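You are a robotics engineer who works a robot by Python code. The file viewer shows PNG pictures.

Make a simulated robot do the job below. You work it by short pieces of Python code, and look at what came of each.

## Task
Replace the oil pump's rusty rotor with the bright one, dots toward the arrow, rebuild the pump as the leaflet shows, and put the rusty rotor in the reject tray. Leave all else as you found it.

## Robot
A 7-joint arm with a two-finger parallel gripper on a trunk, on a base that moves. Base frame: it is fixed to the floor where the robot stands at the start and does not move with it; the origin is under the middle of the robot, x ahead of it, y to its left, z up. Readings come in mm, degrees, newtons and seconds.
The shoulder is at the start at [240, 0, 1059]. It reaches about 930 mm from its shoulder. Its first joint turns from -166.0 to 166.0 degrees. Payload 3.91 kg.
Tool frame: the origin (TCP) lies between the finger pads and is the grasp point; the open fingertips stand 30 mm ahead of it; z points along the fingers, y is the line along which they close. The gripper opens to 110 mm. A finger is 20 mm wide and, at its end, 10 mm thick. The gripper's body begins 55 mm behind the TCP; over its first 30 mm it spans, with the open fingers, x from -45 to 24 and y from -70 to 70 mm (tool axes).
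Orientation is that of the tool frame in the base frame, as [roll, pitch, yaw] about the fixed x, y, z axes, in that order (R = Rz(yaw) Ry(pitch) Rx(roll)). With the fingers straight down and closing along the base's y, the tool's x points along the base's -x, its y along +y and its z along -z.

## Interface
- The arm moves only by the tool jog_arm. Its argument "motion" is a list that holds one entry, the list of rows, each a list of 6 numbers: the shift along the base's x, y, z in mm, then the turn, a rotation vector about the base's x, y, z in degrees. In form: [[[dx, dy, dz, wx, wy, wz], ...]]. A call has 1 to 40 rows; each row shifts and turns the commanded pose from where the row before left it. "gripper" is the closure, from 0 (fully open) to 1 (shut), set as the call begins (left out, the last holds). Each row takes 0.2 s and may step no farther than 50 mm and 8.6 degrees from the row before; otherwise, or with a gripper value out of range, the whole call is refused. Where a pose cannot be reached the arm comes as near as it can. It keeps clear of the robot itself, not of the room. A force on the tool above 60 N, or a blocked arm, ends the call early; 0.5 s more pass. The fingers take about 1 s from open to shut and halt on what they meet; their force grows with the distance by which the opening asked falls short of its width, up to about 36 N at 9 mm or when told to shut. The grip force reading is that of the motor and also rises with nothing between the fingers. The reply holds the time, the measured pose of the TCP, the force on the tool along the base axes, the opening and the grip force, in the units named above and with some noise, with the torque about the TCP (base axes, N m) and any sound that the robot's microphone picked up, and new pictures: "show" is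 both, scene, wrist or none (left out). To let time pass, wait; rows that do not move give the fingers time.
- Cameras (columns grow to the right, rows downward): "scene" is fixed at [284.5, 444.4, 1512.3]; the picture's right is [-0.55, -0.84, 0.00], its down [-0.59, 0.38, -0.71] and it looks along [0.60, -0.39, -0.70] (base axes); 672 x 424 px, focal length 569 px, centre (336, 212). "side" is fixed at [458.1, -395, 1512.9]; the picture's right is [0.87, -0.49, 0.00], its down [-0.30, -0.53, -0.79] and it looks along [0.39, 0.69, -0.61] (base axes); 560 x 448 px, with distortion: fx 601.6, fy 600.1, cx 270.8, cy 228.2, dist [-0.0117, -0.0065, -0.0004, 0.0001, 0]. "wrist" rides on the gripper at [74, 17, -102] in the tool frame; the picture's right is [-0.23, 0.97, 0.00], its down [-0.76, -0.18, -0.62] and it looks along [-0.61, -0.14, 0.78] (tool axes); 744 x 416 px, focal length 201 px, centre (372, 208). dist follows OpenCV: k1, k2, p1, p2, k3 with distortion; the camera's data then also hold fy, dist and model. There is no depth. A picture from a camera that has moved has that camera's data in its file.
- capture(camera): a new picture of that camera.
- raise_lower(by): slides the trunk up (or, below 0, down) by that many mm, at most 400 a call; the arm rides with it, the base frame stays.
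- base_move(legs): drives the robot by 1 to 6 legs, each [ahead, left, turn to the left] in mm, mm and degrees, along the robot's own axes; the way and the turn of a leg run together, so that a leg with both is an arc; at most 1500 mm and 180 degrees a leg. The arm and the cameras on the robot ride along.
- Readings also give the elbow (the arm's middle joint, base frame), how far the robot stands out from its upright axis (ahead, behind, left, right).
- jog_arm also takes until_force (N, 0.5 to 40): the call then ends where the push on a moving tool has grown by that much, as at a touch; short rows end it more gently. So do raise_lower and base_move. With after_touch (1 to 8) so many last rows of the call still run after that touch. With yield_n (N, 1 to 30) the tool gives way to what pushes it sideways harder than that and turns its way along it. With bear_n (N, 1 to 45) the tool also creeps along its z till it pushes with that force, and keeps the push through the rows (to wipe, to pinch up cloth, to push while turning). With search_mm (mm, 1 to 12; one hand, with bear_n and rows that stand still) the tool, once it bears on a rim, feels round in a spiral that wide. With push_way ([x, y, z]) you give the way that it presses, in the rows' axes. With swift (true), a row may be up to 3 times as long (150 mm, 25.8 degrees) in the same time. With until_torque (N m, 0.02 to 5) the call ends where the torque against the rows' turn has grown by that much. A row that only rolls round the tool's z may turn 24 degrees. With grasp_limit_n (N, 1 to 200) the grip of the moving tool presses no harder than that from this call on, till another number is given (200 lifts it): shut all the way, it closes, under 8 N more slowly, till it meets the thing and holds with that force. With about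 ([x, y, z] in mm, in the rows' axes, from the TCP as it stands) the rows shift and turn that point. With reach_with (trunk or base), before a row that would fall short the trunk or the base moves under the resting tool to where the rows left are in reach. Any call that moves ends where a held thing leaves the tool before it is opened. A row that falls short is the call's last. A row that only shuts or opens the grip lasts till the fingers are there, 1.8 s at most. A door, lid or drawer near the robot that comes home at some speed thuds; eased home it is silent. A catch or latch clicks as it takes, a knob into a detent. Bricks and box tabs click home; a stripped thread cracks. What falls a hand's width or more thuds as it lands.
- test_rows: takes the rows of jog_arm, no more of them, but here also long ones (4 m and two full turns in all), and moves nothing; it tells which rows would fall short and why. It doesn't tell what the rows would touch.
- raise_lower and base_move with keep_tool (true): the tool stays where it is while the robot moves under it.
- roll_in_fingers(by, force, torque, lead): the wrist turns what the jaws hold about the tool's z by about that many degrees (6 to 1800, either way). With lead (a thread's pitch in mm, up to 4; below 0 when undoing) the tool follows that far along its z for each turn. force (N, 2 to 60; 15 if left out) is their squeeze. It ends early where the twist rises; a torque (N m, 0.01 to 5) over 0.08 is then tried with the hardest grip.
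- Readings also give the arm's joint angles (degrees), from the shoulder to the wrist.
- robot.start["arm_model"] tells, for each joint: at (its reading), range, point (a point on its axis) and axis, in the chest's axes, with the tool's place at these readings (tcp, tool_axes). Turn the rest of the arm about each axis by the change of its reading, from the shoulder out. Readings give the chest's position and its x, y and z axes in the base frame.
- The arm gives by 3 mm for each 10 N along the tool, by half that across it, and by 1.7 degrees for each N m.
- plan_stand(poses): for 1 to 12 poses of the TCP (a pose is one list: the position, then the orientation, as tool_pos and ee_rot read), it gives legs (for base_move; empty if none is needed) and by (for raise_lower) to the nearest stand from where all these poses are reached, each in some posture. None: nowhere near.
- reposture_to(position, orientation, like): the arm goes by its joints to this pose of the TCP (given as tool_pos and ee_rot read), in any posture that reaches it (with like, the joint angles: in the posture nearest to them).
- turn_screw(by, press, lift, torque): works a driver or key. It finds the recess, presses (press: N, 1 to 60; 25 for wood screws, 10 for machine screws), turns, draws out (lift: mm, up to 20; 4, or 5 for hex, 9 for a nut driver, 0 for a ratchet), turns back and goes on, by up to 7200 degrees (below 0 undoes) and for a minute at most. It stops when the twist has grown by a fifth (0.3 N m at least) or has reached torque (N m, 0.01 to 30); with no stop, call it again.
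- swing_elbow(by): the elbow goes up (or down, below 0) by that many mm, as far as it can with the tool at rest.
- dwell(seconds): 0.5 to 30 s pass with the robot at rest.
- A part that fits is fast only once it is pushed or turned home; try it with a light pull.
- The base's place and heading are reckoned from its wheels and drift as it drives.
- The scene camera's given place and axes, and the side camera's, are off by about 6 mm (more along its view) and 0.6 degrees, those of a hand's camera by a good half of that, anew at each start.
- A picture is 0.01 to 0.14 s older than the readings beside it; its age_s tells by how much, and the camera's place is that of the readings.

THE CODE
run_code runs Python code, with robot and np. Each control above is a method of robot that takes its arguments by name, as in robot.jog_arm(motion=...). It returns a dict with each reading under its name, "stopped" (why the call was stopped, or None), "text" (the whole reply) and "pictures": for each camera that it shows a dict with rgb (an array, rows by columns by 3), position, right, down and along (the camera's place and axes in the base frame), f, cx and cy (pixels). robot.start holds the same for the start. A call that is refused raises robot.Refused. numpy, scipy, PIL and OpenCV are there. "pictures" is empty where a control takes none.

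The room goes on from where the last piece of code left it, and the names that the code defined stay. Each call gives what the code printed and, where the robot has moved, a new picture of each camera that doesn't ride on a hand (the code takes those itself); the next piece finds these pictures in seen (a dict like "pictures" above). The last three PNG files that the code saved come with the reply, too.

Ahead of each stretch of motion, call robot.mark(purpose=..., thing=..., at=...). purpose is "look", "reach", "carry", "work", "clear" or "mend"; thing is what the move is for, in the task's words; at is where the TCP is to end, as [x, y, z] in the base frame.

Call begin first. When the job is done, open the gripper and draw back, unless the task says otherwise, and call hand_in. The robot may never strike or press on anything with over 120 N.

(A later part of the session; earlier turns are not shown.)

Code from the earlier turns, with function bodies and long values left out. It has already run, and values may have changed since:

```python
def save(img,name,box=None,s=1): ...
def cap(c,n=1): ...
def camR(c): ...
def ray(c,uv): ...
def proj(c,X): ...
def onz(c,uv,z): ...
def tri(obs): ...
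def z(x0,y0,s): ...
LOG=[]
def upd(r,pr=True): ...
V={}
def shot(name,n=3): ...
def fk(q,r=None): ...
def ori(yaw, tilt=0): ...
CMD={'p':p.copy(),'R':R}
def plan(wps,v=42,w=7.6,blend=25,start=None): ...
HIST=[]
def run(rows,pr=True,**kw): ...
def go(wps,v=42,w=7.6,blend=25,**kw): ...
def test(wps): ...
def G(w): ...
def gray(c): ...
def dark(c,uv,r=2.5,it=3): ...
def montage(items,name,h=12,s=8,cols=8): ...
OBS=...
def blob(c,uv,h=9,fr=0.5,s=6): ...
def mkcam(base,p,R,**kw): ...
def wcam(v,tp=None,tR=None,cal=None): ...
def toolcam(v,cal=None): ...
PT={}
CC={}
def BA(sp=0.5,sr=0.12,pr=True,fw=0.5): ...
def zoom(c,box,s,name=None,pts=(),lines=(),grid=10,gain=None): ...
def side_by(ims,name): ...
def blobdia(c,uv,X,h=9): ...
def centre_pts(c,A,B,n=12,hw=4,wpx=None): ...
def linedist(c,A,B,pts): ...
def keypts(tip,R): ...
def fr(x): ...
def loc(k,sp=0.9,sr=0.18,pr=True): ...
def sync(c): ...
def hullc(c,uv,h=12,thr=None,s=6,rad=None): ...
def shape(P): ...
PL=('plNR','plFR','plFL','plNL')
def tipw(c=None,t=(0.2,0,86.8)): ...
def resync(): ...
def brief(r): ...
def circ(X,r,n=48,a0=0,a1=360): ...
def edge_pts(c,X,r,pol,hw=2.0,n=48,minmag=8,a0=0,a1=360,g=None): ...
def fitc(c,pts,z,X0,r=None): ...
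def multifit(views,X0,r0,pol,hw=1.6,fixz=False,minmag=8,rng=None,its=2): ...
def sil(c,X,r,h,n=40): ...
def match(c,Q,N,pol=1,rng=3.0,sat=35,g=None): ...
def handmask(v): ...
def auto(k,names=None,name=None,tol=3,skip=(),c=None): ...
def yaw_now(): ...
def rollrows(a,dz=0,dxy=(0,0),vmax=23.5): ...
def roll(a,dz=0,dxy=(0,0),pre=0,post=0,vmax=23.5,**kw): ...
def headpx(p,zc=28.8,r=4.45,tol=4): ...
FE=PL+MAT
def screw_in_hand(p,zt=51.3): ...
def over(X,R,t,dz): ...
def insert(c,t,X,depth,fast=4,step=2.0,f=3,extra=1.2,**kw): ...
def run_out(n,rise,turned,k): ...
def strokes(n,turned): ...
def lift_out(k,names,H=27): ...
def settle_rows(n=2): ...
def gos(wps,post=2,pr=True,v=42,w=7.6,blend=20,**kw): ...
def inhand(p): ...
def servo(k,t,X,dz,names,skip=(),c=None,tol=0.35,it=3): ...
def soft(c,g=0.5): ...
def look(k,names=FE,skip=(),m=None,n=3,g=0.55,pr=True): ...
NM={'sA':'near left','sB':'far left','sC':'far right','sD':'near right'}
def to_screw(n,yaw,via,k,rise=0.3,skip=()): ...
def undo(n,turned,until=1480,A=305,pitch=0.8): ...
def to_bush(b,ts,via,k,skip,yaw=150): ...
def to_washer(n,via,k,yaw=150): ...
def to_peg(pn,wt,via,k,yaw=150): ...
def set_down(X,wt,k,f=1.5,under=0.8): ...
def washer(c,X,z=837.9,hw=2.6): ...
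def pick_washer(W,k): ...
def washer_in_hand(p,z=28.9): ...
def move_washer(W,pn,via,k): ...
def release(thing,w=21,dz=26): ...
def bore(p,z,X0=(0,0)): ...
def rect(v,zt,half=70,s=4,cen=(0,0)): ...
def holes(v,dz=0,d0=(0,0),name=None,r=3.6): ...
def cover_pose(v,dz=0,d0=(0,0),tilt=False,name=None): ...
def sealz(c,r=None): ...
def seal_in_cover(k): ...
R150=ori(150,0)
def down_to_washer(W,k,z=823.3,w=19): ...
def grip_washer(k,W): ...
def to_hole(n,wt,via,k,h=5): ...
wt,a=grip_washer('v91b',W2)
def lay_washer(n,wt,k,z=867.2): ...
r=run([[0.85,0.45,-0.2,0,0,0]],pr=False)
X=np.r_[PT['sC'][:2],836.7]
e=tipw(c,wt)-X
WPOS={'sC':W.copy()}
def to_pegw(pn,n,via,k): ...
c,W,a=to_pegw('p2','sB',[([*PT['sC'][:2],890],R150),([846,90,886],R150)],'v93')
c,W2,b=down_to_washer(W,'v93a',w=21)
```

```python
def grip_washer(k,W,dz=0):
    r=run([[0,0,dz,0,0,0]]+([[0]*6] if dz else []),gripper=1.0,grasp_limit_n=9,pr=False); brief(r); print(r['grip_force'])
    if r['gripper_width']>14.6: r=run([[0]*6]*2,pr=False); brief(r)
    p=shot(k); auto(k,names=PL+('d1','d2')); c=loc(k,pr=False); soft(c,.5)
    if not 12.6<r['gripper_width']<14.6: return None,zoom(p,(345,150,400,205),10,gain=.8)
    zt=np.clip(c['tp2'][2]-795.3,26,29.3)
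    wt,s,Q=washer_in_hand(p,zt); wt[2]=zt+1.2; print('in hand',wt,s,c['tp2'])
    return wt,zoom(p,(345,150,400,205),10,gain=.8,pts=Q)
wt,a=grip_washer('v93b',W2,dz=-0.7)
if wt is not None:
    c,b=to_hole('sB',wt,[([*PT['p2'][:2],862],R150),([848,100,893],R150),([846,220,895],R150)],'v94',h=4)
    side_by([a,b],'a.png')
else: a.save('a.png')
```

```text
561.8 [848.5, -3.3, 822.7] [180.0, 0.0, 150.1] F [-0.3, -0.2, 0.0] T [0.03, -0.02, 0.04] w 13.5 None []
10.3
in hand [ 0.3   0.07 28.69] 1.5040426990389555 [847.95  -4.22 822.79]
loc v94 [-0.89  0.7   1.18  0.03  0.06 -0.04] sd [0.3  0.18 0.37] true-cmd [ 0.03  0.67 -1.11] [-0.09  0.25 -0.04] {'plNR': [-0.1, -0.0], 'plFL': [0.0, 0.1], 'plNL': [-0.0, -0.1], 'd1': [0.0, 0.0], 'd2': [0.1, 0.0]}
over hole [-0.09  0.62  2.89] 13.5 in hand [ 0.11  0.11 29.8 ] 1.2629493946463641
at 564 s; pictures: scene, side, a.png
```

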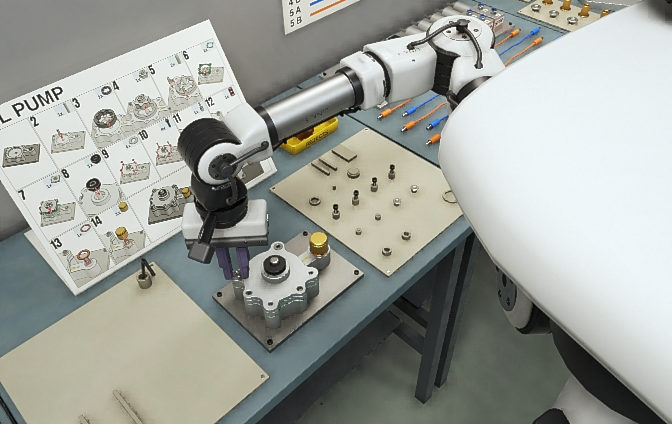

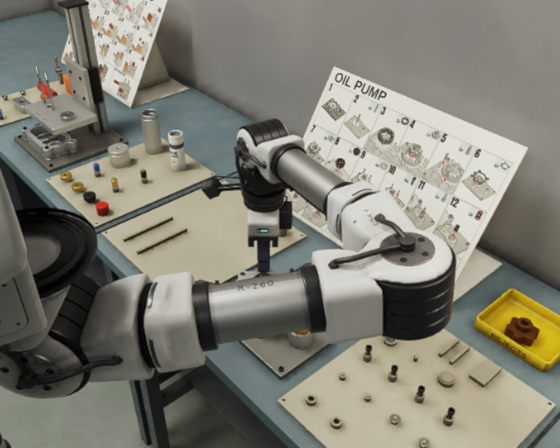

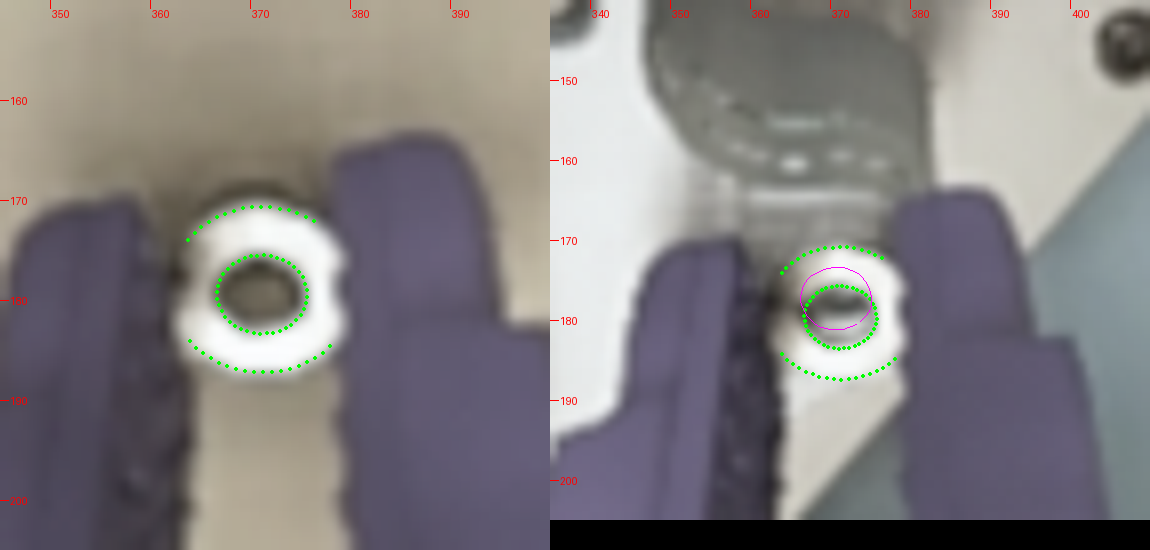

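```python
def finish_washer(n,wt,k,z=866.9):
    c,e,a=lay_washer(n,wt,k,z); X=np.r_[PT[n][:2],836.7]
    if np.hypot(*e[:2])>1.0 or c['tp2'][2]>868.2:
        r=run([[-e[0]*.75,-e[1]*.75,np.clip(867.1-c['tp2'][2],-1.5,0.3)*.7,0,0,0]],pr=False); brief(r)
        c=look(k+'b',names=PL+('d1','d2'),g=.7,pr=False); e=tipw(c,wt)-X; print('then',e)
    if np.hypot(*e[:2])>1.2: return None,a
    release('washer '+NM[n],w=21)
    auto('rel',names=PL+('d1','d2')); c=loc('rel',pr=False); soft(c,.5); W,s,Q=washer(c,PT[n]); print('washer lies',W-PT[n],s); WPOS[n]=W.copy()
    return W,zoom(c,(345,150,400,205),10,gain=.8,pts=Q,lines=[proj(c,circ(X,3.5))])
wt[:2]=[0.15,0.08]
W,a=finish_washer('sB',wt,'v94a'); a.save('a.png')
```

```text
564.9 [830.7, 272.0, 866.4] [179.9, -0.1, 149.9] F [0.4, 0.1, -0.3] T [0.02, 0.0, 0.03] w 13.5 None []
at [ 0.75 -0.22  1.77] [830.04 271.76 867.16]
washer lies [ 0.77 -0.35 -2.56] 1.230849246613963
at 566 s; pictures: scene, side, a.png
```

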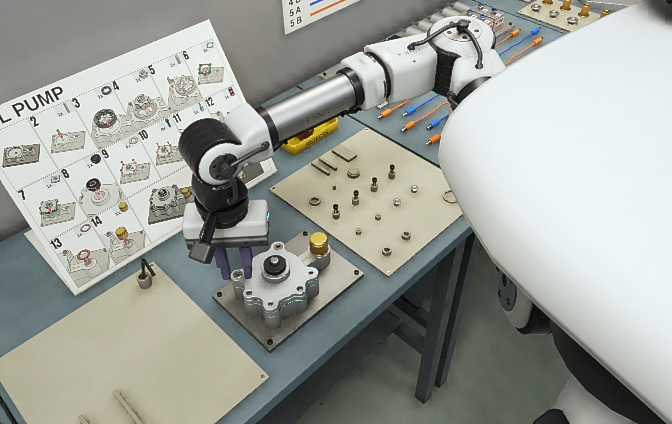

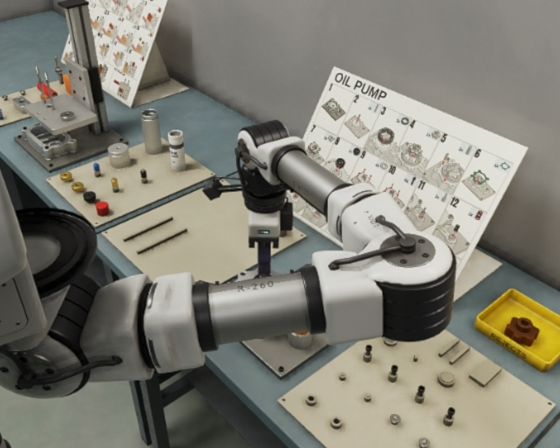

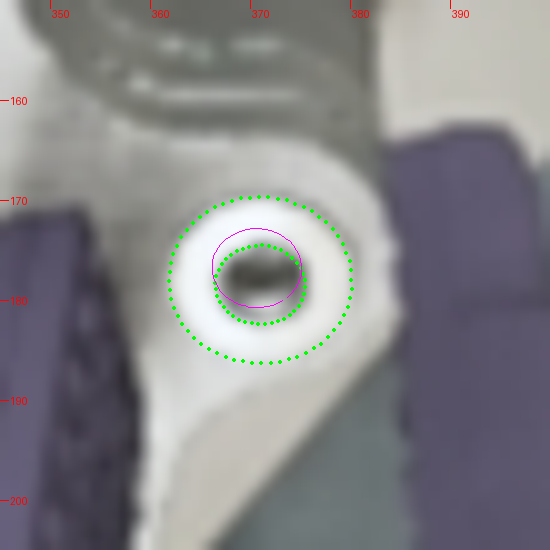

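```python
c,W,a=to_pegw('p3','sA',[([*PT['sB'][:2],897],R150),([843,170,897],R150),([854,0,880],R150)],'v95')
c,W2,b=down_to_washer(W,'v95a',w=21,z=823.2)
side_by([a,b],'a.png')
```

```text
washer-peg [ 0.02 -0.78  1.2 ] 1.4440529129828825 tcp-washer [-0.45 -0.65 34.26]
tcp-washer [-0.27  0.25 28.74] 1.4807088805457564 tcp [857.16 -54.55 824.04] read [856.6 -54.5 824.1] 21.7
at 569 s; pictures: scene, side, a.png
```

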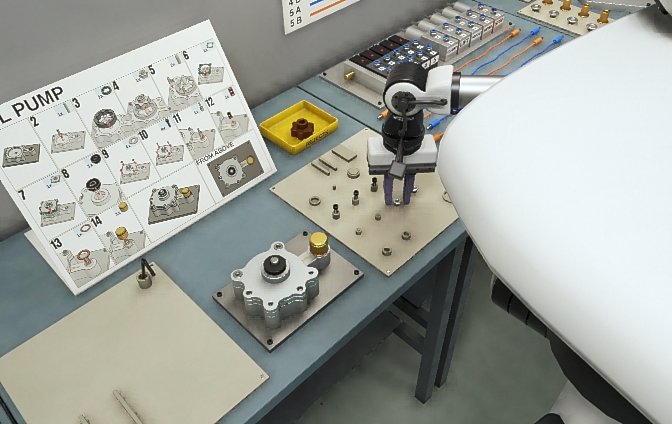

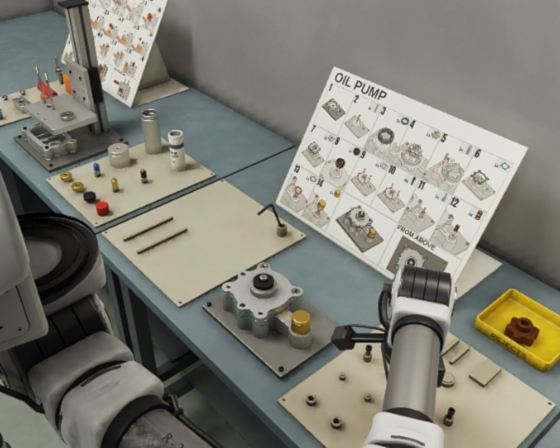

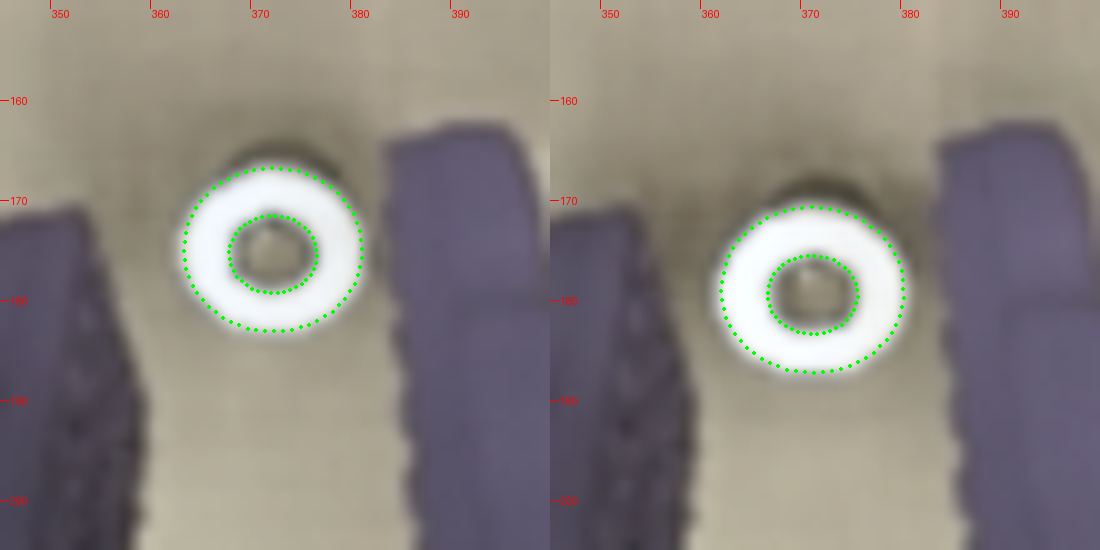

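```python
wt,a=grip_washer('v95b',W2,dz=-0.5)
if wt is not None:
    c,b=to_hole('sA',wt,[([*PT['p3'][:2],864],R150),([805,80,900],R150),([758,205,902],R150)],'v96',h=4)
    side_by([a,b],'a.png')
else: a.save('a.png')
```

```text
570.5 [857.8, -55.7, 822.6] [-180.0, -0.1, 149.8] F [-0.2, -0.2, 0.2] T [-0.02, 0.01, -0.02] w 13.6 None []
11.0
in hand [-0.14  0.01 28.42] 1.4240515899643231 [857.46 -54.67 822.52]
loc v96 [ 0.66 -0.2   0.82  0.01 -0.08 -0.04] sd [0.29 0.24 0.43] true-cmd [-0.25  1.84  1.1 ] [-0.26 -0.16  0.26] {'plNR': [-0.0, -0.0], 'plFL': [0.1, 0.1], 'plNL': [-0.0, 0.0]}
over hole [-0.17  1.71  5.1 ] 13.6 in hand [-0.4  -0.05 29.8 ] 1.305761813300344
at 573 s; pictures: scene, side, a.png
```

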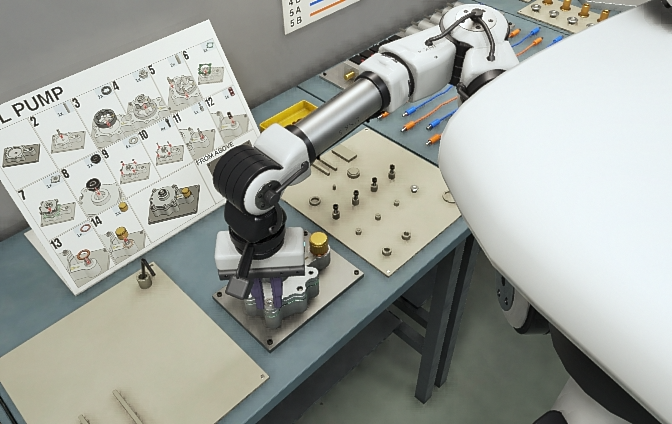

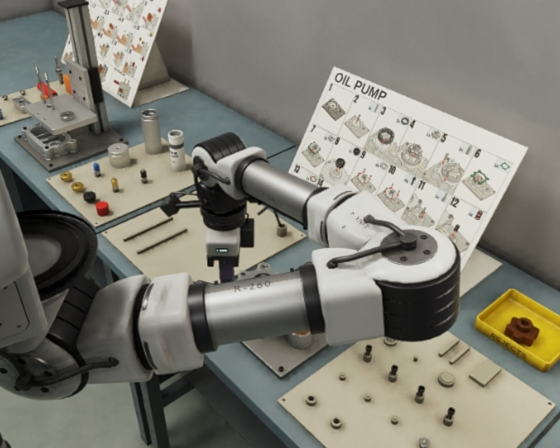

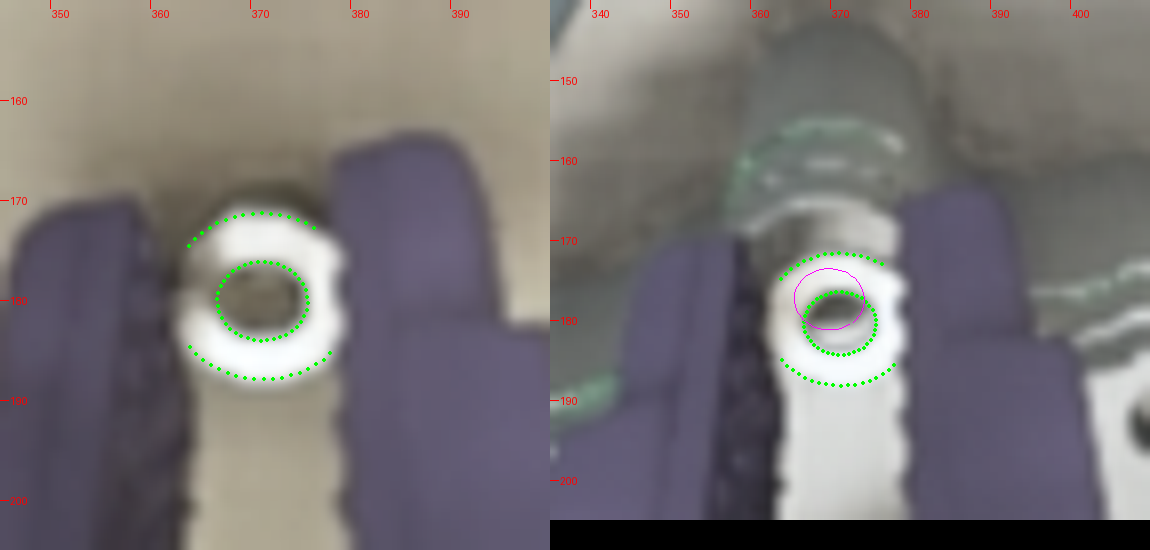

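```python
wt[:2]=[-0.3,0.0]
W,a=finish_washer('sA',wt,'v96a'); a.save('a.png')
```

```text
574.2 [754.3, 257.5, 866.0] [-179.9, 0.2, 150.3] F [-0.1, -0.6, 3.6] T [0.0, 0.0, 0.02] w 13.6 None []
at [-0.36  0.37  1.76] [754.03 257.41 866.88]
washer lies [-0.57  0.11 -2.59] 1.3196379019894378
at 575 s; pictures: scene, side, a.png
```

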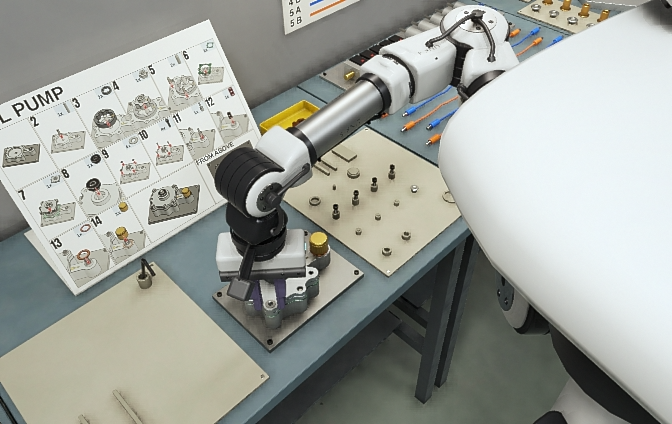

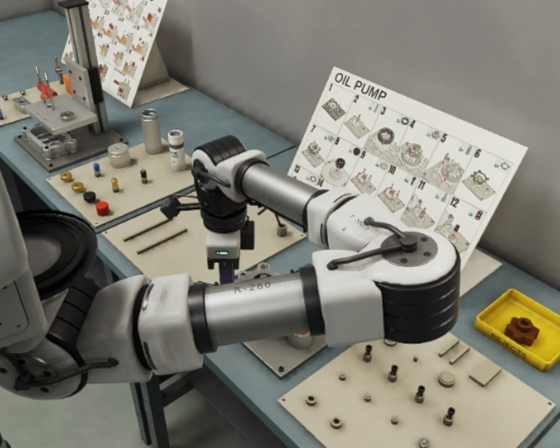

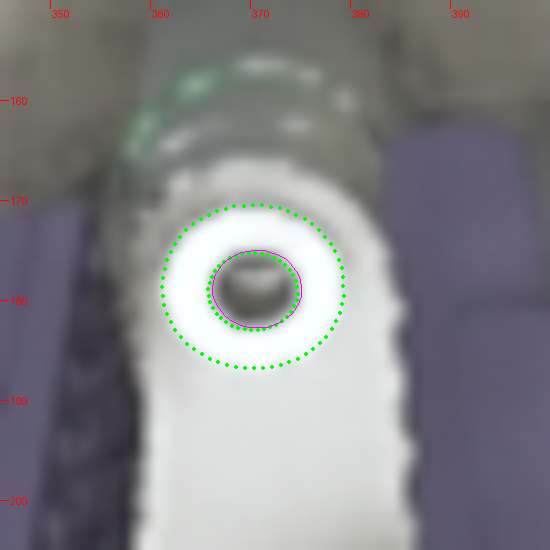

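```python
c,W,a=to_pegw('p4','sD',[([*PT['sA'][:2],900],R150),([768,185,902],R150),([850,-50,885],R150)],'v97')
c,W2,b=down_to_washer(W,'v97a',w=21,z=823.2)
side_by([a,b],'a.png')
```

```text
washer-peg [-0.28 -0.76  1.2 ] 1.4810253296709543 tcp-washer [-0.08 -0.77 31.5 ]
tcp-washer [-0.52  1.13 29.8 ] 1.4734199855423638 tcp [ 867.1 -102.6  825.1] read [ 867.1 -102.6  825.1] 21.6
at 579 s; pictures: scene, side, a.png
```

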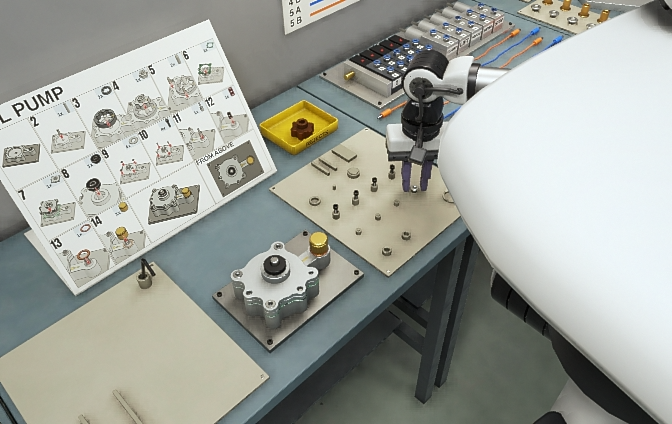

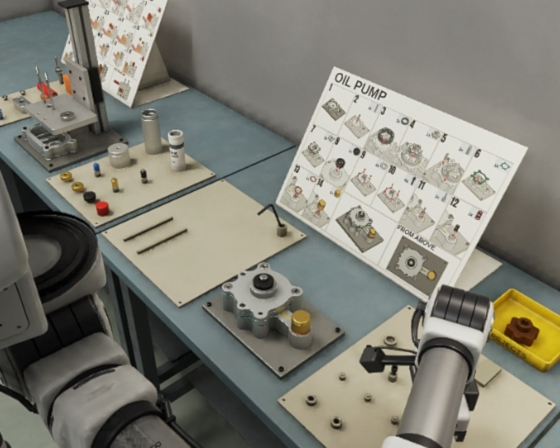

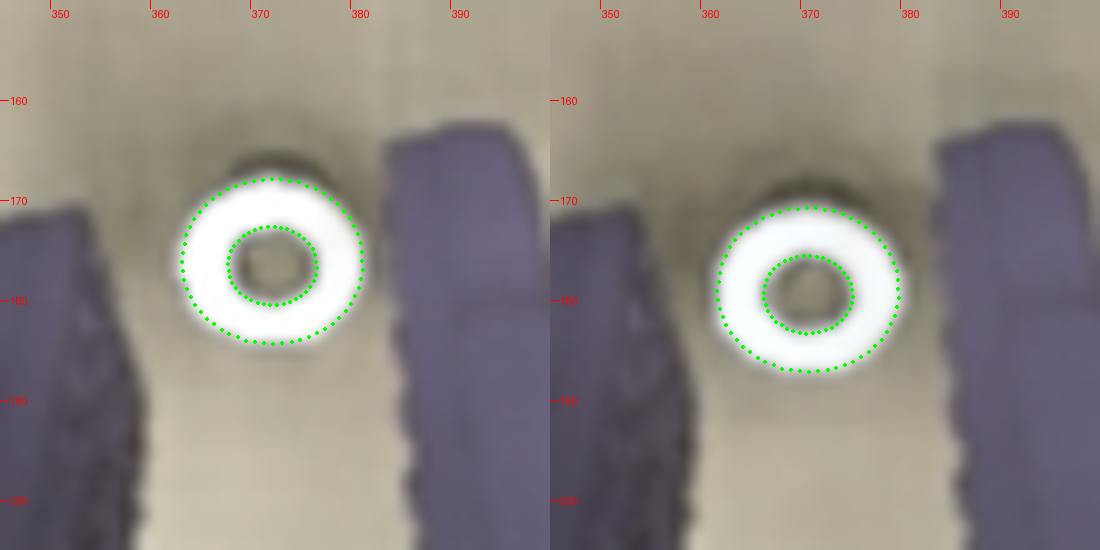

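```python
print(OBS['v97'],OBS['v97a'])
c=CC['v97a']
zoom(c,(0,0,744,416),2,'a.png',pts=[proj(c,PT[n])[0] for n in PT if ((PT[n]-c['position'])@camR(c).T)[2]>10],grid=50)
print(HIST[-1]['fk'],HIST[-1]['cmd'],HIST[-2]['fk'],HIST[-2]['p'],HIST[-2]['cmd'])
```

```text
{} {}
[ 867.57 -102.69  824.71] [ 867.08 -103.33  823.2 ] [ 866.78 -104.    829.11] [ 867.  -104.1  826.8] [ 867.35 -102.57  829.5 ]
at 579 s; pictures: a.png
```

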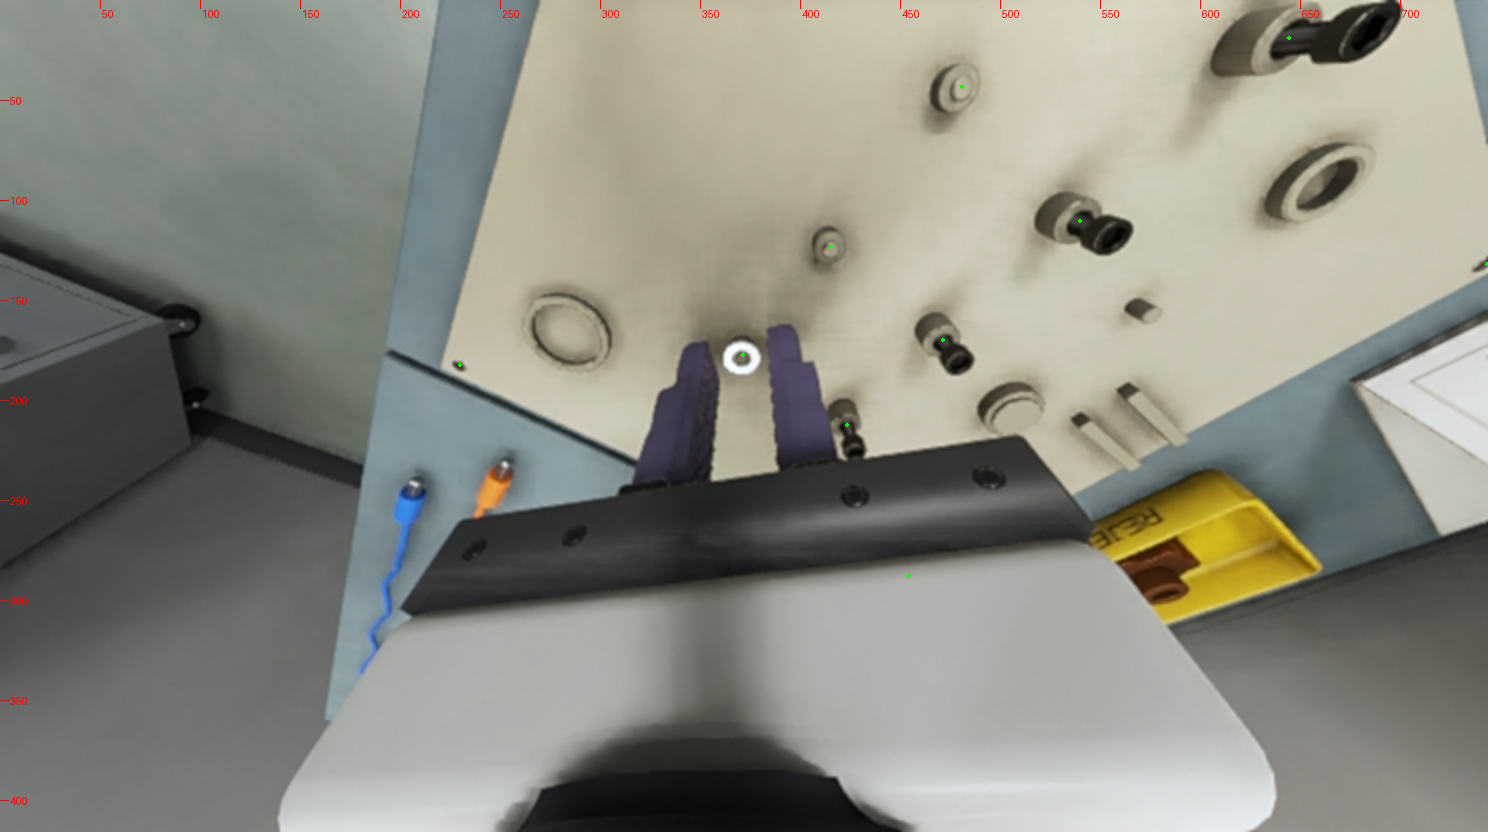

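```python
def peg_obs(k,names,c=None):
    c=c or wcam(V[k]); it=[]
    for n in names:
        if n[0]=='p':
            Q,N=sil(c,PT[n]-[0,0,4],4.65,8,n=60); uv=proj(c,PT[n])[0]
            Q2,N2=sil(c,PT[n],4.65,0,n=60)
            b,s=match(c,np.r_[Q,Q2],np.r_[N,N2],pol=0,rng=3,sat=12); OBS[k][n]=uv+b; it.append((V[k],uv+b,n,np.r_[Q,Q2]+b))
        else:
            uv=proj(c,PT[n])[0]; b=blob(V[k],uv,h=8); OBS[k][n]=b; it.append((V[k],b,n))
    return it
it=peg_obs('v97a',('p2','p3','mNR')); c=loc('v97a'); print(c['tp2']); montage(it,'a.png',h=18,s=8)
W2,s,Q=washer(c,PT['p4'],z=795.3); print(c['tp2']-W2,W2-PT['p4'])
```

```text
loc v97a [ 0.08  0.57  0.17  0.16 -0.05  0.04] sd [0.16 0.17 0.27] true-cmd [0.09 0.79 0.74] [ 0.11 -0.06  0.02] {'p2': [0.0, -0.1], 'p3': [-0.1, 0.2], 'mNR': [0.1, -0.1]}
[ 867.18 -102.03  825.27]
[-0.62  1.12 29.97] [ 0.44 -0.58  1.2 ]
at 579 s; pictures: a.png
```

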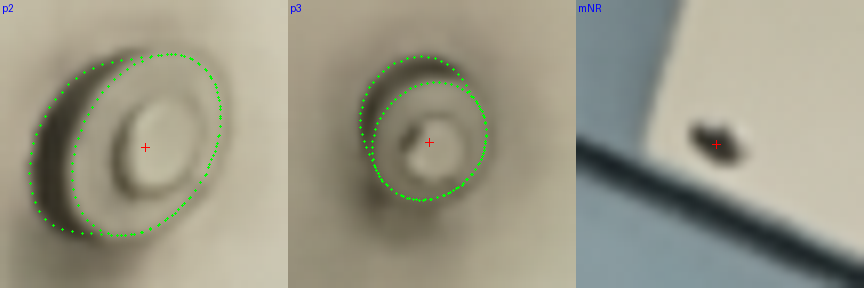

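```python
sync(c); CMD['R']=R150
r=run([[0.4,-0.7,-1.6,0,0,0]],pr=False)
shot('v97b'); OBS['v97b']={}; peg_obs('v97b',('p2','p3','mNR')); c=loc('v97b'); soft(c,.7); print(c['tp2'])
if c['tp2'][2]<824.3:
    r=run([[0]*6],gripper=1.0,grasp_limit_n=9,pr=False); brief(r)
    p=shot('v97c'); OBS['v97c']={}; peg_obs('v97c',('p2','p3','mNR')); c=loc('v97c'); soft(c,.5)
    zt=np.clip(c['tp2'][2]-795.3,26,29.3); wt,s,Q=washer_in_hand(p,zt); wt[2]=zt+1.2; print(wt,s)
    a=zoom(p,(345,150,400,205),10,gain=.8,pts=Q)
    if 12.6<r['gripper_width']<14.6:
        c,b=to_hole('sD',wt,[([*PT['p4'][:2],864],R150),([815,40,892],R150),([778,150,894],R150)],'v98',h=4)
        side_by([a,b],'a.png')
```

```text
loc v97b [ 0.35 -0.29  1.2   0.09 -0.04  0.  ] sd [0.16 0.19 0.3 ] true-cmd [ 0.77 -0.06 -0.87] [-0.22  0.03 -0.2 ] {'p2': [-0.1, -0.2], 'p3': [0.2, 0.8], 'mNR': [-0.0, -0.1]}
[ 868.35 -102.79  822.8 ]
580.2 [868.0, -102.5, 821.6] [-179.7, 0.1, 149.8] F [0.07, 0.2, -0.21] T [0.0, 0.0, 0.02] w 14.4 None []
loc v97c [ 0.39 -0.24  1.16  0.11 -0.04  0.01] sd [0.16 0.18 0.3 ] true-cmd [ 0.27  0.03 -0.31] [-0.04  0.   -0.05] {'p2': [-0.1, -0.2], 'p3': [0.1, 0.7], 'mNR': [-0.0, -0.1]}
[ 0.13  0.03 28.66] 1.475104231427544
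loc v98 [-0.94 -0.41  0.96 -0.02  0.04  0.  ] sd [0.31 0.39 0.26] true-cmd [ 0.84  0.72 -0.5 ] [0.08 0.22 0.2 ] {'plNR': [-0.1, 0.2], 'plFL': [0.0, -0.0], 'd1': [-0.0, -0.1]}
over hole [0.73 0.76 3.5 ] 14.4 in hand [-0.27 -0.22 29.8 ] 1.391780740187449
at 583 s; pictures: scene, side, a.png
```

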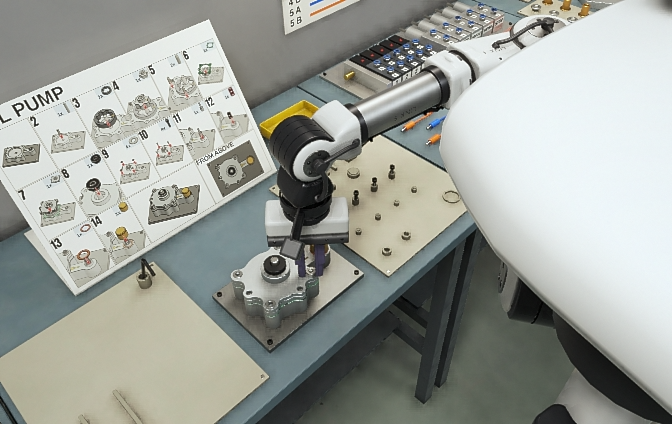

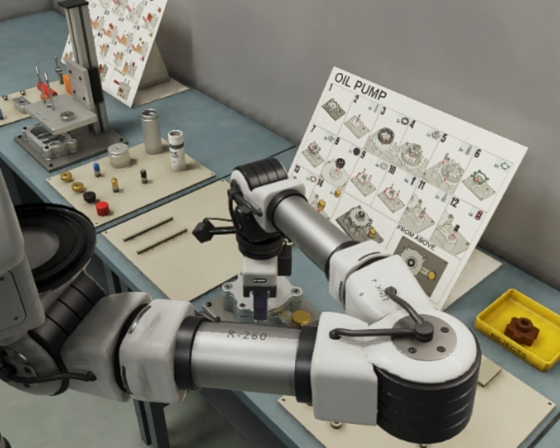

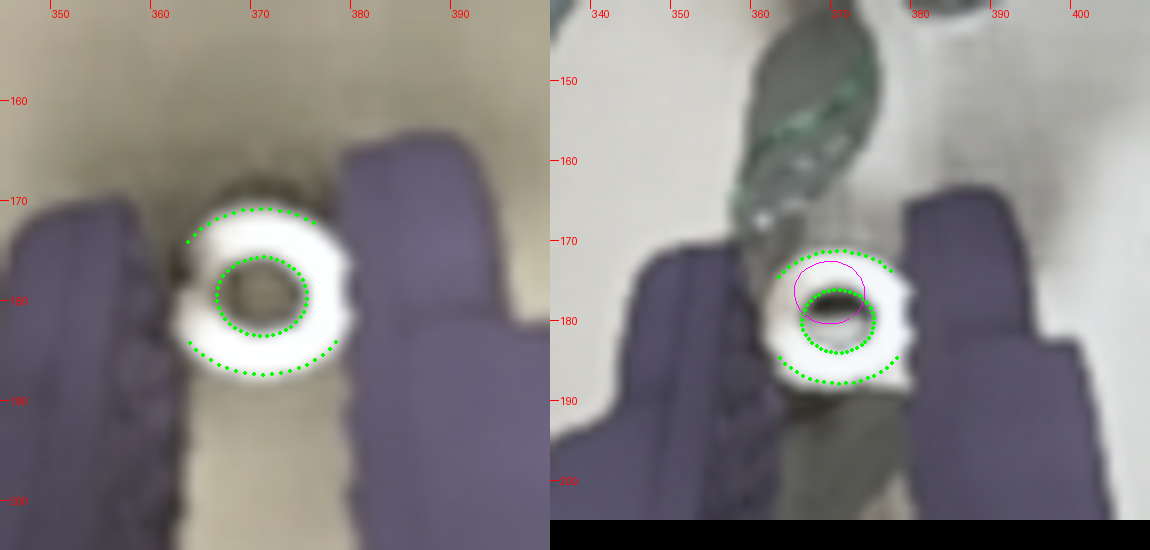

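```python
wt[:2]=[-0.1,-0.1]
W,a=finish_washer('sD',wt,'v98a'); a.save('a.png')
for i,l in enumerate(LOG[:120]):
    if 'gripper_width' in l and i>40: print(i,l['time_s'],l['tool_pos'],l['ee_rot'][2],l['gripper_width'],l['contact_force'],l['joint angles'][6],(l['stopped'] or '')[:20])
```

```text
583.6 [770.9, 178.0, 866.5] [179.9, -0.2, 150.3] F [0.4, -0.3, 0.3] T [0.0, 0.02, -0.03] w 14.4 None []
at [-0.27 -0.18  1.7 ] [770.67 178.19 867.06]
washer lies [-1.04 -0.68 -2.59] 1.2828068390342418
41 137.0 [754.3, 256.1, 928.3] 75.2 4.5 [-0.3, -0.6, 4.4] 23.1 
42 137.9 [754.3, 256.0, 928.3] 78.0 4.5 [-0.4, 0.2, 7.9] 20.4 
43 138.7 [754.3, 256.0, 928.3] 81.0 4.5 [-0.1, 0.3, 5.0] 17.5 
44 139.6 [754.5, 256.2, 928.3] 83.8 4.5 [0.1, -0.1, 8.3] 14.5 
45 140.4 [754.5, 256.0, 928.4] 87.8 4.5 [-0.1, 0.0, 5.4] 10.7 
46 141.2 [754.5, 255.9, 928.4] 94.0 4.5 [-0.4, 0.1, 4.4] 4.6 
47 142.3 [754.2, 255.6, 928.1] 104.0 4.5 [-0.5, 1.2, 5.0] -5.3 
48 143.1 [754.2, 255.4, 928.1] 118.9 4.5 [-0.2, 1.0, 4.6] -19.8 
49 144.3 [754.3, 255.5, 928.1] 139.1 4.5 [0.3, -0.1, 5.3] -39.7 
50 145.5 [754.2, 255.4, 928.2] 159.1 4.5 [-0.2, -0.2, 4.1] -59.3 
51 146.5 [754.3, 255.8, 928.2] -176.9 4.5 [-0.4, 0.7, 4.6] -82.6 
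52 147.5 [754.8, 258.2, 937.4] -177.0 4.5 [-0.1, 0.0, -0.2] -82.8 
53 151.5 [774.2, 176.0, 933.0] 55.0 4.5 [-0.9, -0.5, 0.3] 29.9 
54 152.0 [768.5, 177.7, 933.3] 55.1 4.5 [-0.2, -0.4, -0.4] 30.7 
55 201.8 [770.8, 176.7, 929.1] -161.4 4.5 [0.4, -0.1, 0.0] -110.2 
56 202.9 [772.4, 177.1, 939.6] -161.4 4.5 [1.1, -0.7, -0.1] -110.1 
57 205.1 [923.1, 389.0, 907.4] -170.4 4.5 [-0.5, -0.3, -0.2] -105.3 
58 207.7 [909.4, 383.7, 870.8] -169.9 4.5 [0.3, -0.4, 0.2] -95.6 stopped in row 10: t
59 208.9 [909.0, 384.2, 871.0] -169.9 22.3 [-0.2, -0.4, -0.2] -95.4 
60 212.2 [828.1, 271.9, 884.8] 99.8 22.3 [-0.3, 0.4, 0.3] -10.0 
61 213.3 [828.9, 272.1, 868.1] 99.9 17.4 [0.5, -0.2, -0.1] -10.0 
62 283.0 [828.4, 273.4, 872.2] -118.8 16.5 [1.1, -0.3, -0.1] -151.3 
63 286.5 [828.2, 273.2, 872.4] -63.7 14.6 [-1.2, -0.4, 0.8] 152.1 
64 290.6 [828.9, 272.2, 872.9] -118.6 8.4 [-1.6, 0.0, -5.7] -151.4 
65 294.6 [829.4, 272.0, 872.9] -63.9 15.4 [0.0, 0.3, 0.6] 151.9 
66 298.5 [829.5, 272.1, 875.8] -118.7 8.2 [0.3, 0.5, -0.1] -151.1 
67 300.2 [830.7, 273.5, 902.0] -118.7 8.2 [-0.1, 0.5, 0.9] -151.4 
68 303.5 [919.9, -92.6, 858.0] 150.1 8.2 [-0.1, -0.1, -0.5] -115.2 
69 304.9 [922.2, -89.9, 851.4] 150.2 8.2 [-0.6, -0.1, 1.0] -115.0 stopped in row 4: th
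70 308.0 [922.3, -90.0, 839.6] 150.2 8.2 [0.2, -1.1, -0.1] -115.1 stopped in row 13: t
71 308.5 [922.3, -90.0, 839.5] 150.2 17.7 [-0.2, 0.8, 0.4] -115.1 
72 311.5 [753.2, 257.1, 877.4] 69.6 17.7 [0.0, 0.3, -0.1] 29.7 
73 312.3 [756.4, 256.5, 870.2] 69.7 17.7 [-0.5, -0.8, 0.5] 29.4 
74 313.0 [754.7, 257.0, 869.0] 69.7 17.7 [0.2, -0.6, 0.3] 29.7 
75 315.8 [754.9, 256.7, 869.4] -108.5 8.6 [3.5, 0.1, -1.6] -150.9 
76 320.1 [755.4, 256.3, 868.9] -53.6 14.7 [0.9, -0.4, 0.2] 151.5 
77 323.9 [755.1, 256.2, 870.3] -108.4 8.4 [3.4, -1.3, -0.2] -151.3 
78 327.8 [754.0, 256.8, 869.1] -53.8 14.7 [-0.2, -0.4, -0.3] 152.0 
79 332.0 [754.4, 257.8, 870.0] -108.5 8.6 [3.1, 2.2, -0.5] -151.0 
80 335.7 [755.0, 254.7, 868.5] -53.9 14.7 [-0.2, -0.2, 0.2] 152.1 
81 340.2 [753.9, 256.6, 869.8] -108.0 8.5 [3.3, 2.0, -0.7] -151.6 
82 344.1 [753.6, 256.8, 869.6] -53.6 14.6 [-0.5, 0.6, -0.3] 151.9 
83 347.9 [754.6, 256.3, 870.7] -108.3 8.5 [-0.3, -0.2, -0.1] -151.4 
84 349.6 [754.3, 256.5, 900.5] -108.5 8.5 [0.3, 0.0, -0.2] -151.1 
85 353.3 [912.5, -44.9, 850.3] 150.2 8.5 [0.2, 0.0, 0.1] -107.7 
86 353.8 [910.6, -42.1, 850.1] 150.2 8.5 [0.3, 0.9, 0.5] -107.4 
87 354.3 [911.8, -41.3, 849.1] 150.2 8.5 [0.2, 0.0, 0.1] -107.3 
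88 354.7 [910.4, -42.7, 848.2] 150.2 8.5 [0.4, 0.8, -0.8] -107.5 
89 357.7 [911.3, -42.6, 837.3] 150.2 8.5 [-0.3, 0.8, -0.1] -107.2 stopped in row 13: t
90 358.5 [911.3, -42.5, 837.3] 150.2 16.5 [0.3, -0.3, -0.4] -107.2 
91 361.9 [769.3, 179.3, 876.4] 59.6 16.5 [-0.7, -0.4, -0.3] 28.8 
92 362.8 [771.9, 178.4, 869.0] 60.3 16.5 [-0.5, -0.5, -0.3] 28.2 
93 365.6 [770.2, 179.5, 870.0] -120.0 9.0 [0.2, -0.5, -0.4] -150.8 
94 369.2 [770.6, 177.8, 871.4] -64.9 14.9 [-0.2, -0.5, -0.7] 152.8 
95 373.5 [771.2, 179.1, 871.2] -119.5 9.2 [-2.9, 1.2, 1.6] -151.3 
96 377.1 [771.9, 177.9, 870.2] -65.0 14.9 [1.6, 0.2, -0.3] 153.0 
97 381.0 [771.1, 178.1, 869.8] -119.5 8.4 [-2.2, 2.1, -2.8] -151.2 
98 385.1 [771.8, 179.0, 873.2] -64.8 14.6 [-0.1, -0.9, 0.3] 152.7 
99 388.9 [770.3, 177.4, 873.6] -119.6 7.6 [-3.2, 1.8, -1.6] -150.9 
100 392.6 [770.8, 177.5, 873.1] -64.8 14.9 [0.3, -0.2, -0.2] 152.8 
101 396.6 [770.9, 178.0, 873.4] -119.7 8.4 [-0.2, 0.6, 0.5] -150.8 
102 398.4 [770.4, 177.6, 900.1] -119.9 8.4 [-0.4, 0.5, -0.3] -150.7 
103 401.6 [902.1, 7.6, 854.2] 149.9 8.4 [-0.5, 0.5, -0.1] -99.4 
104 404.6 [900.5, 5.5, 839.6] 150.0 8.4 [1.0, -0.1, 0.2] -99.5 stopped in row 11: t
105 405.4 [900.5, 5.5, 839.5] 150.0 17.4 [-0.1, -0.1, -0.3] -99.5 
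106 407.4 [845.2, 194.3, 877.6] 120.1 17.4 [0.1, 0.4, 1.5] -39.8 
107 408.1 [843.9, 192.7, 869.2] 120.1 17.4 [-0.1, -0.3, -0.3] -39.7 
108 410.6 [845.5, 193.7, 868.2] -127.2 9.0 [3.3, 4.5, -0.3] -152.2 
109 415.0 [845.9, 192.4, 869.6] -72.6 15.0 [-0.8, -0.7, -0.2] 150.1 
110 418.9 [845.3, 192.7, 871.5] -127.6 8.8 [-4.1, -1.9, -1.3] -151.6 
111 423.0 [845.2, 193.2, 871.0] -72.6 14.8 [0.4, -0.1, 0.4] 151.7 
112 427.1 [846.1, 193.8, 871.4] -127.6 8.7 [0.2, -0.6, 1.1] -151.7 
113 431.0 [844.9, 192.4, 872.0] -72.6 15.3 [-0.1, -0.5, 0.7] 152.2 
114 434.9 [845.3, 192.6, 874.2] -127.5 8.5 [-0.3, 0.1, -0.3] -152.0 
115 438.5 [844.9, 191.9, 872.3] -72.8 15.2 [0.4, -0.1, -0.9] 151.2 
116 442.3 [844.3, 192.4, 874.8] -127.5 8.7 [0.2, -0.1, -0.3] -151.9 
117 443.9 [846.6, 192.3, 901.3] -127.5 8.7 [0.0, 0.0, 0.1] -152.1 
118 446.9 [890.4, 55.4, 861.8] 150.1 8.7 [-0.7, -0.1, 0.2] -91.8 
119 449.6 [891.7, 56.0, 839.8] 150.1 8.7 [0.7, 0.2, 0.5] -91.6 stopped in row 11: t
at 584 s; pictures: scene, side, a.png
```

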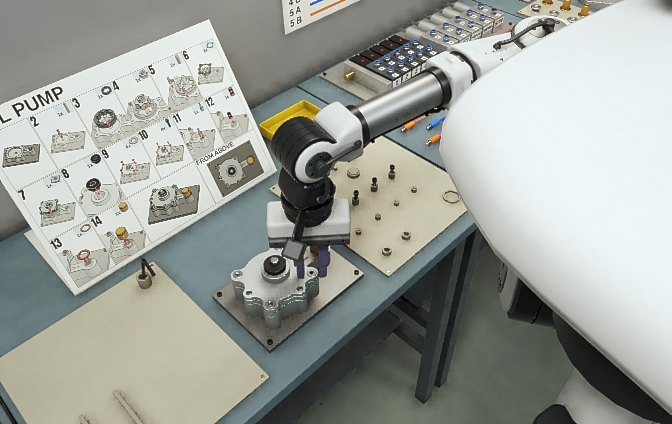

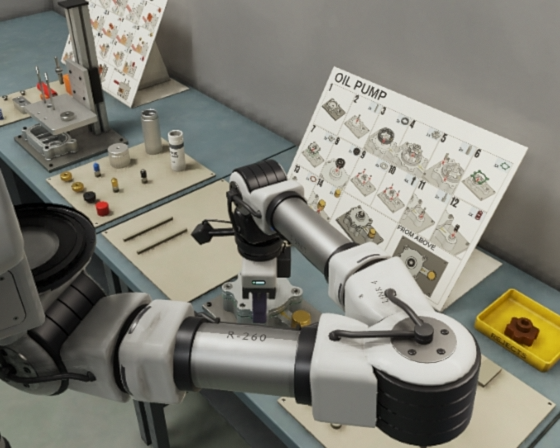

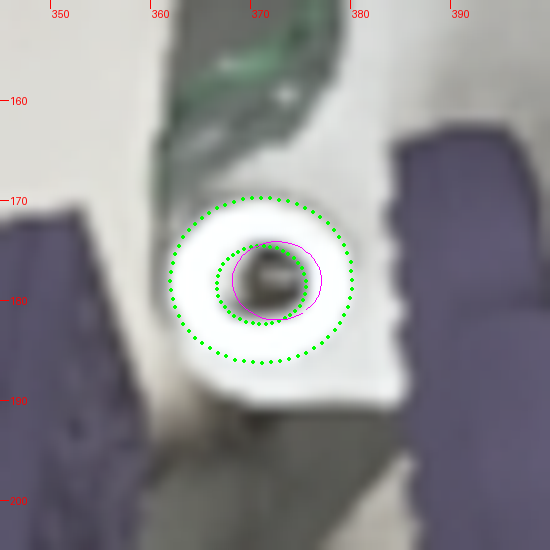

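```python
def head_at(c,X,z=810.5,rng=4):
    X=np.r_[X[:2],z]; Q,N=sil(c,X,4.45,5); M=handmask(c); m=~M[Q[:,1].astype(int),Q[:,0].astype(int)]
    b,s=match(c,Q[m],N[m],rng=rng,sat=25); return onz(c,proj(c,X)[0]+b,z),s,Q+b
def look2(k,pegs=('p1','p2','p3','p4'),g=.6,skip=(),pr=False):
    shot(k); auto(k,names=FE,skip=skip); c0=wcam(V[k]); M=handmask(V[k]); ns=[]
    for n in pegs:
        q=(PT[n]-c0['position'])@camR(c0).T
        if q[2]<30: continue
        uv=proj(c0,PT[n])[0]
        if 15<uv[0]<729 and 15<uv[1]<401 and not M[int(uv[1])-7:int(uv[1])+8,int(uv[0])-7:int(uv[0])+8].any(): ns.append(n)
    peg_obs(k,ns); c=loc(k,pr=pr); soft(c,g); return c
FULL={'b1','b2','b3','b4'}
def to_bscrew(b,n,via,k):
    robot.mark(purpose='reach',thing='cover screw '+NM[n],at=[*PT[b][:2],839.2])
    go(via+[([*PT[b][:2],876],R150),([*PT[b][:2],848],R150)],blend=16,v=42,pr=False)
    c=look2(k,skip=tuple(FULL),pr=True); H,s,Q=head_at(c,PT[b]); print('head-bush',H-PT[b],s,'tcp-head',c['tp2']-H)
    return c,H,zoom(c,(345,140,400,205),9,gain=.7,pts=Q)
c,H,a=to_bscrew('b2','sD',[([*PT['sD'][:2],893],R150),([800,125,896],R150)],'v99'); a.save('a.png')
```

```text
loc v99 [ 0.09  0.    0.48 -0.16  0.04  0.01] sd [0.18 0.19 0.21] true-cmd [-1.24 -0.38  0.68] [-0.38  0.05 -0.29] {'plFR': [-0.1, -0.1], 'd2': [0.0, 0.3], 'p1': [0.3, -0.2], 'p2': [0.0, 0.1], 'p3': [0.1, 0.0], 'p4': [-0.8, -0.2]}
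head-bush [ 0.26 -1.14 12.38] 1.1361493533793792 tcp-head [-1.5   0.76 38.18]
at 586 s; pictures: scene, side, a.png
```

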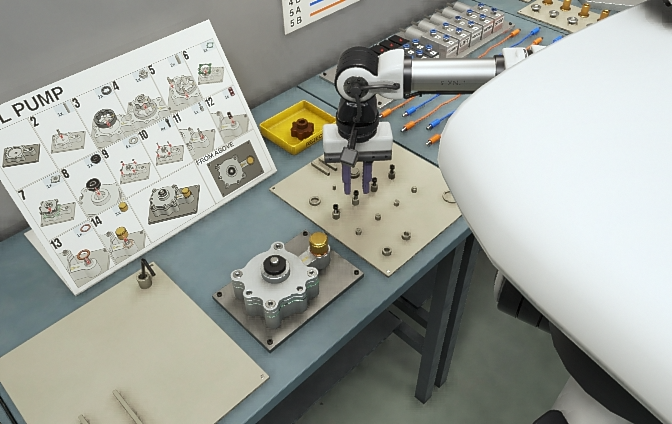

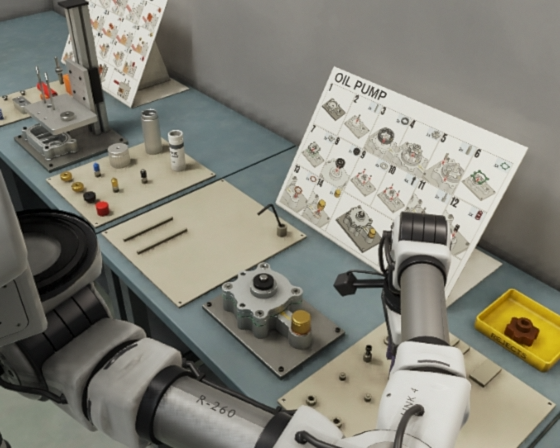

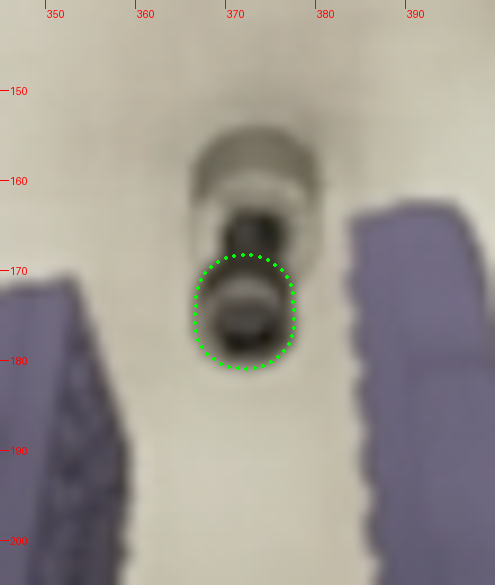

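```python
def pick_screw(b,H,k,z=839.1):
    e=R150.inv().apply(np.r_[(H-PT[b])[:2],0]); T=PT[b]+R150.apply([e[0]*.7,e[1]*.3,0]); d=np.r_[T[:2],z]-CMD['p']
    run([[*(d*.4),0,0,0],[*(d*.4),0,0,0],[*(d*.2),0,0,0]],pr=False,gripper=G(16))
    c=look2(k,skip=tuple(FULL),g=.7); H2,s,Q=head_at(c,H); print('tcp',c['tp2'],'tcp-head',c['tp2']-H2,s)
    return c,H2,zoom(c,(345,140,400,205),9,gain=.7,pts=Q)
c,H2,a=pick_screw('b2',H,'v99a'); a.save('a.png')
```

```text
tcp [901.6    6.19 838.92] tcp-head [ 0.13  0.93 28.42] 1.0866476426321356
at 588 s; pictures: scene, side, a.png
```

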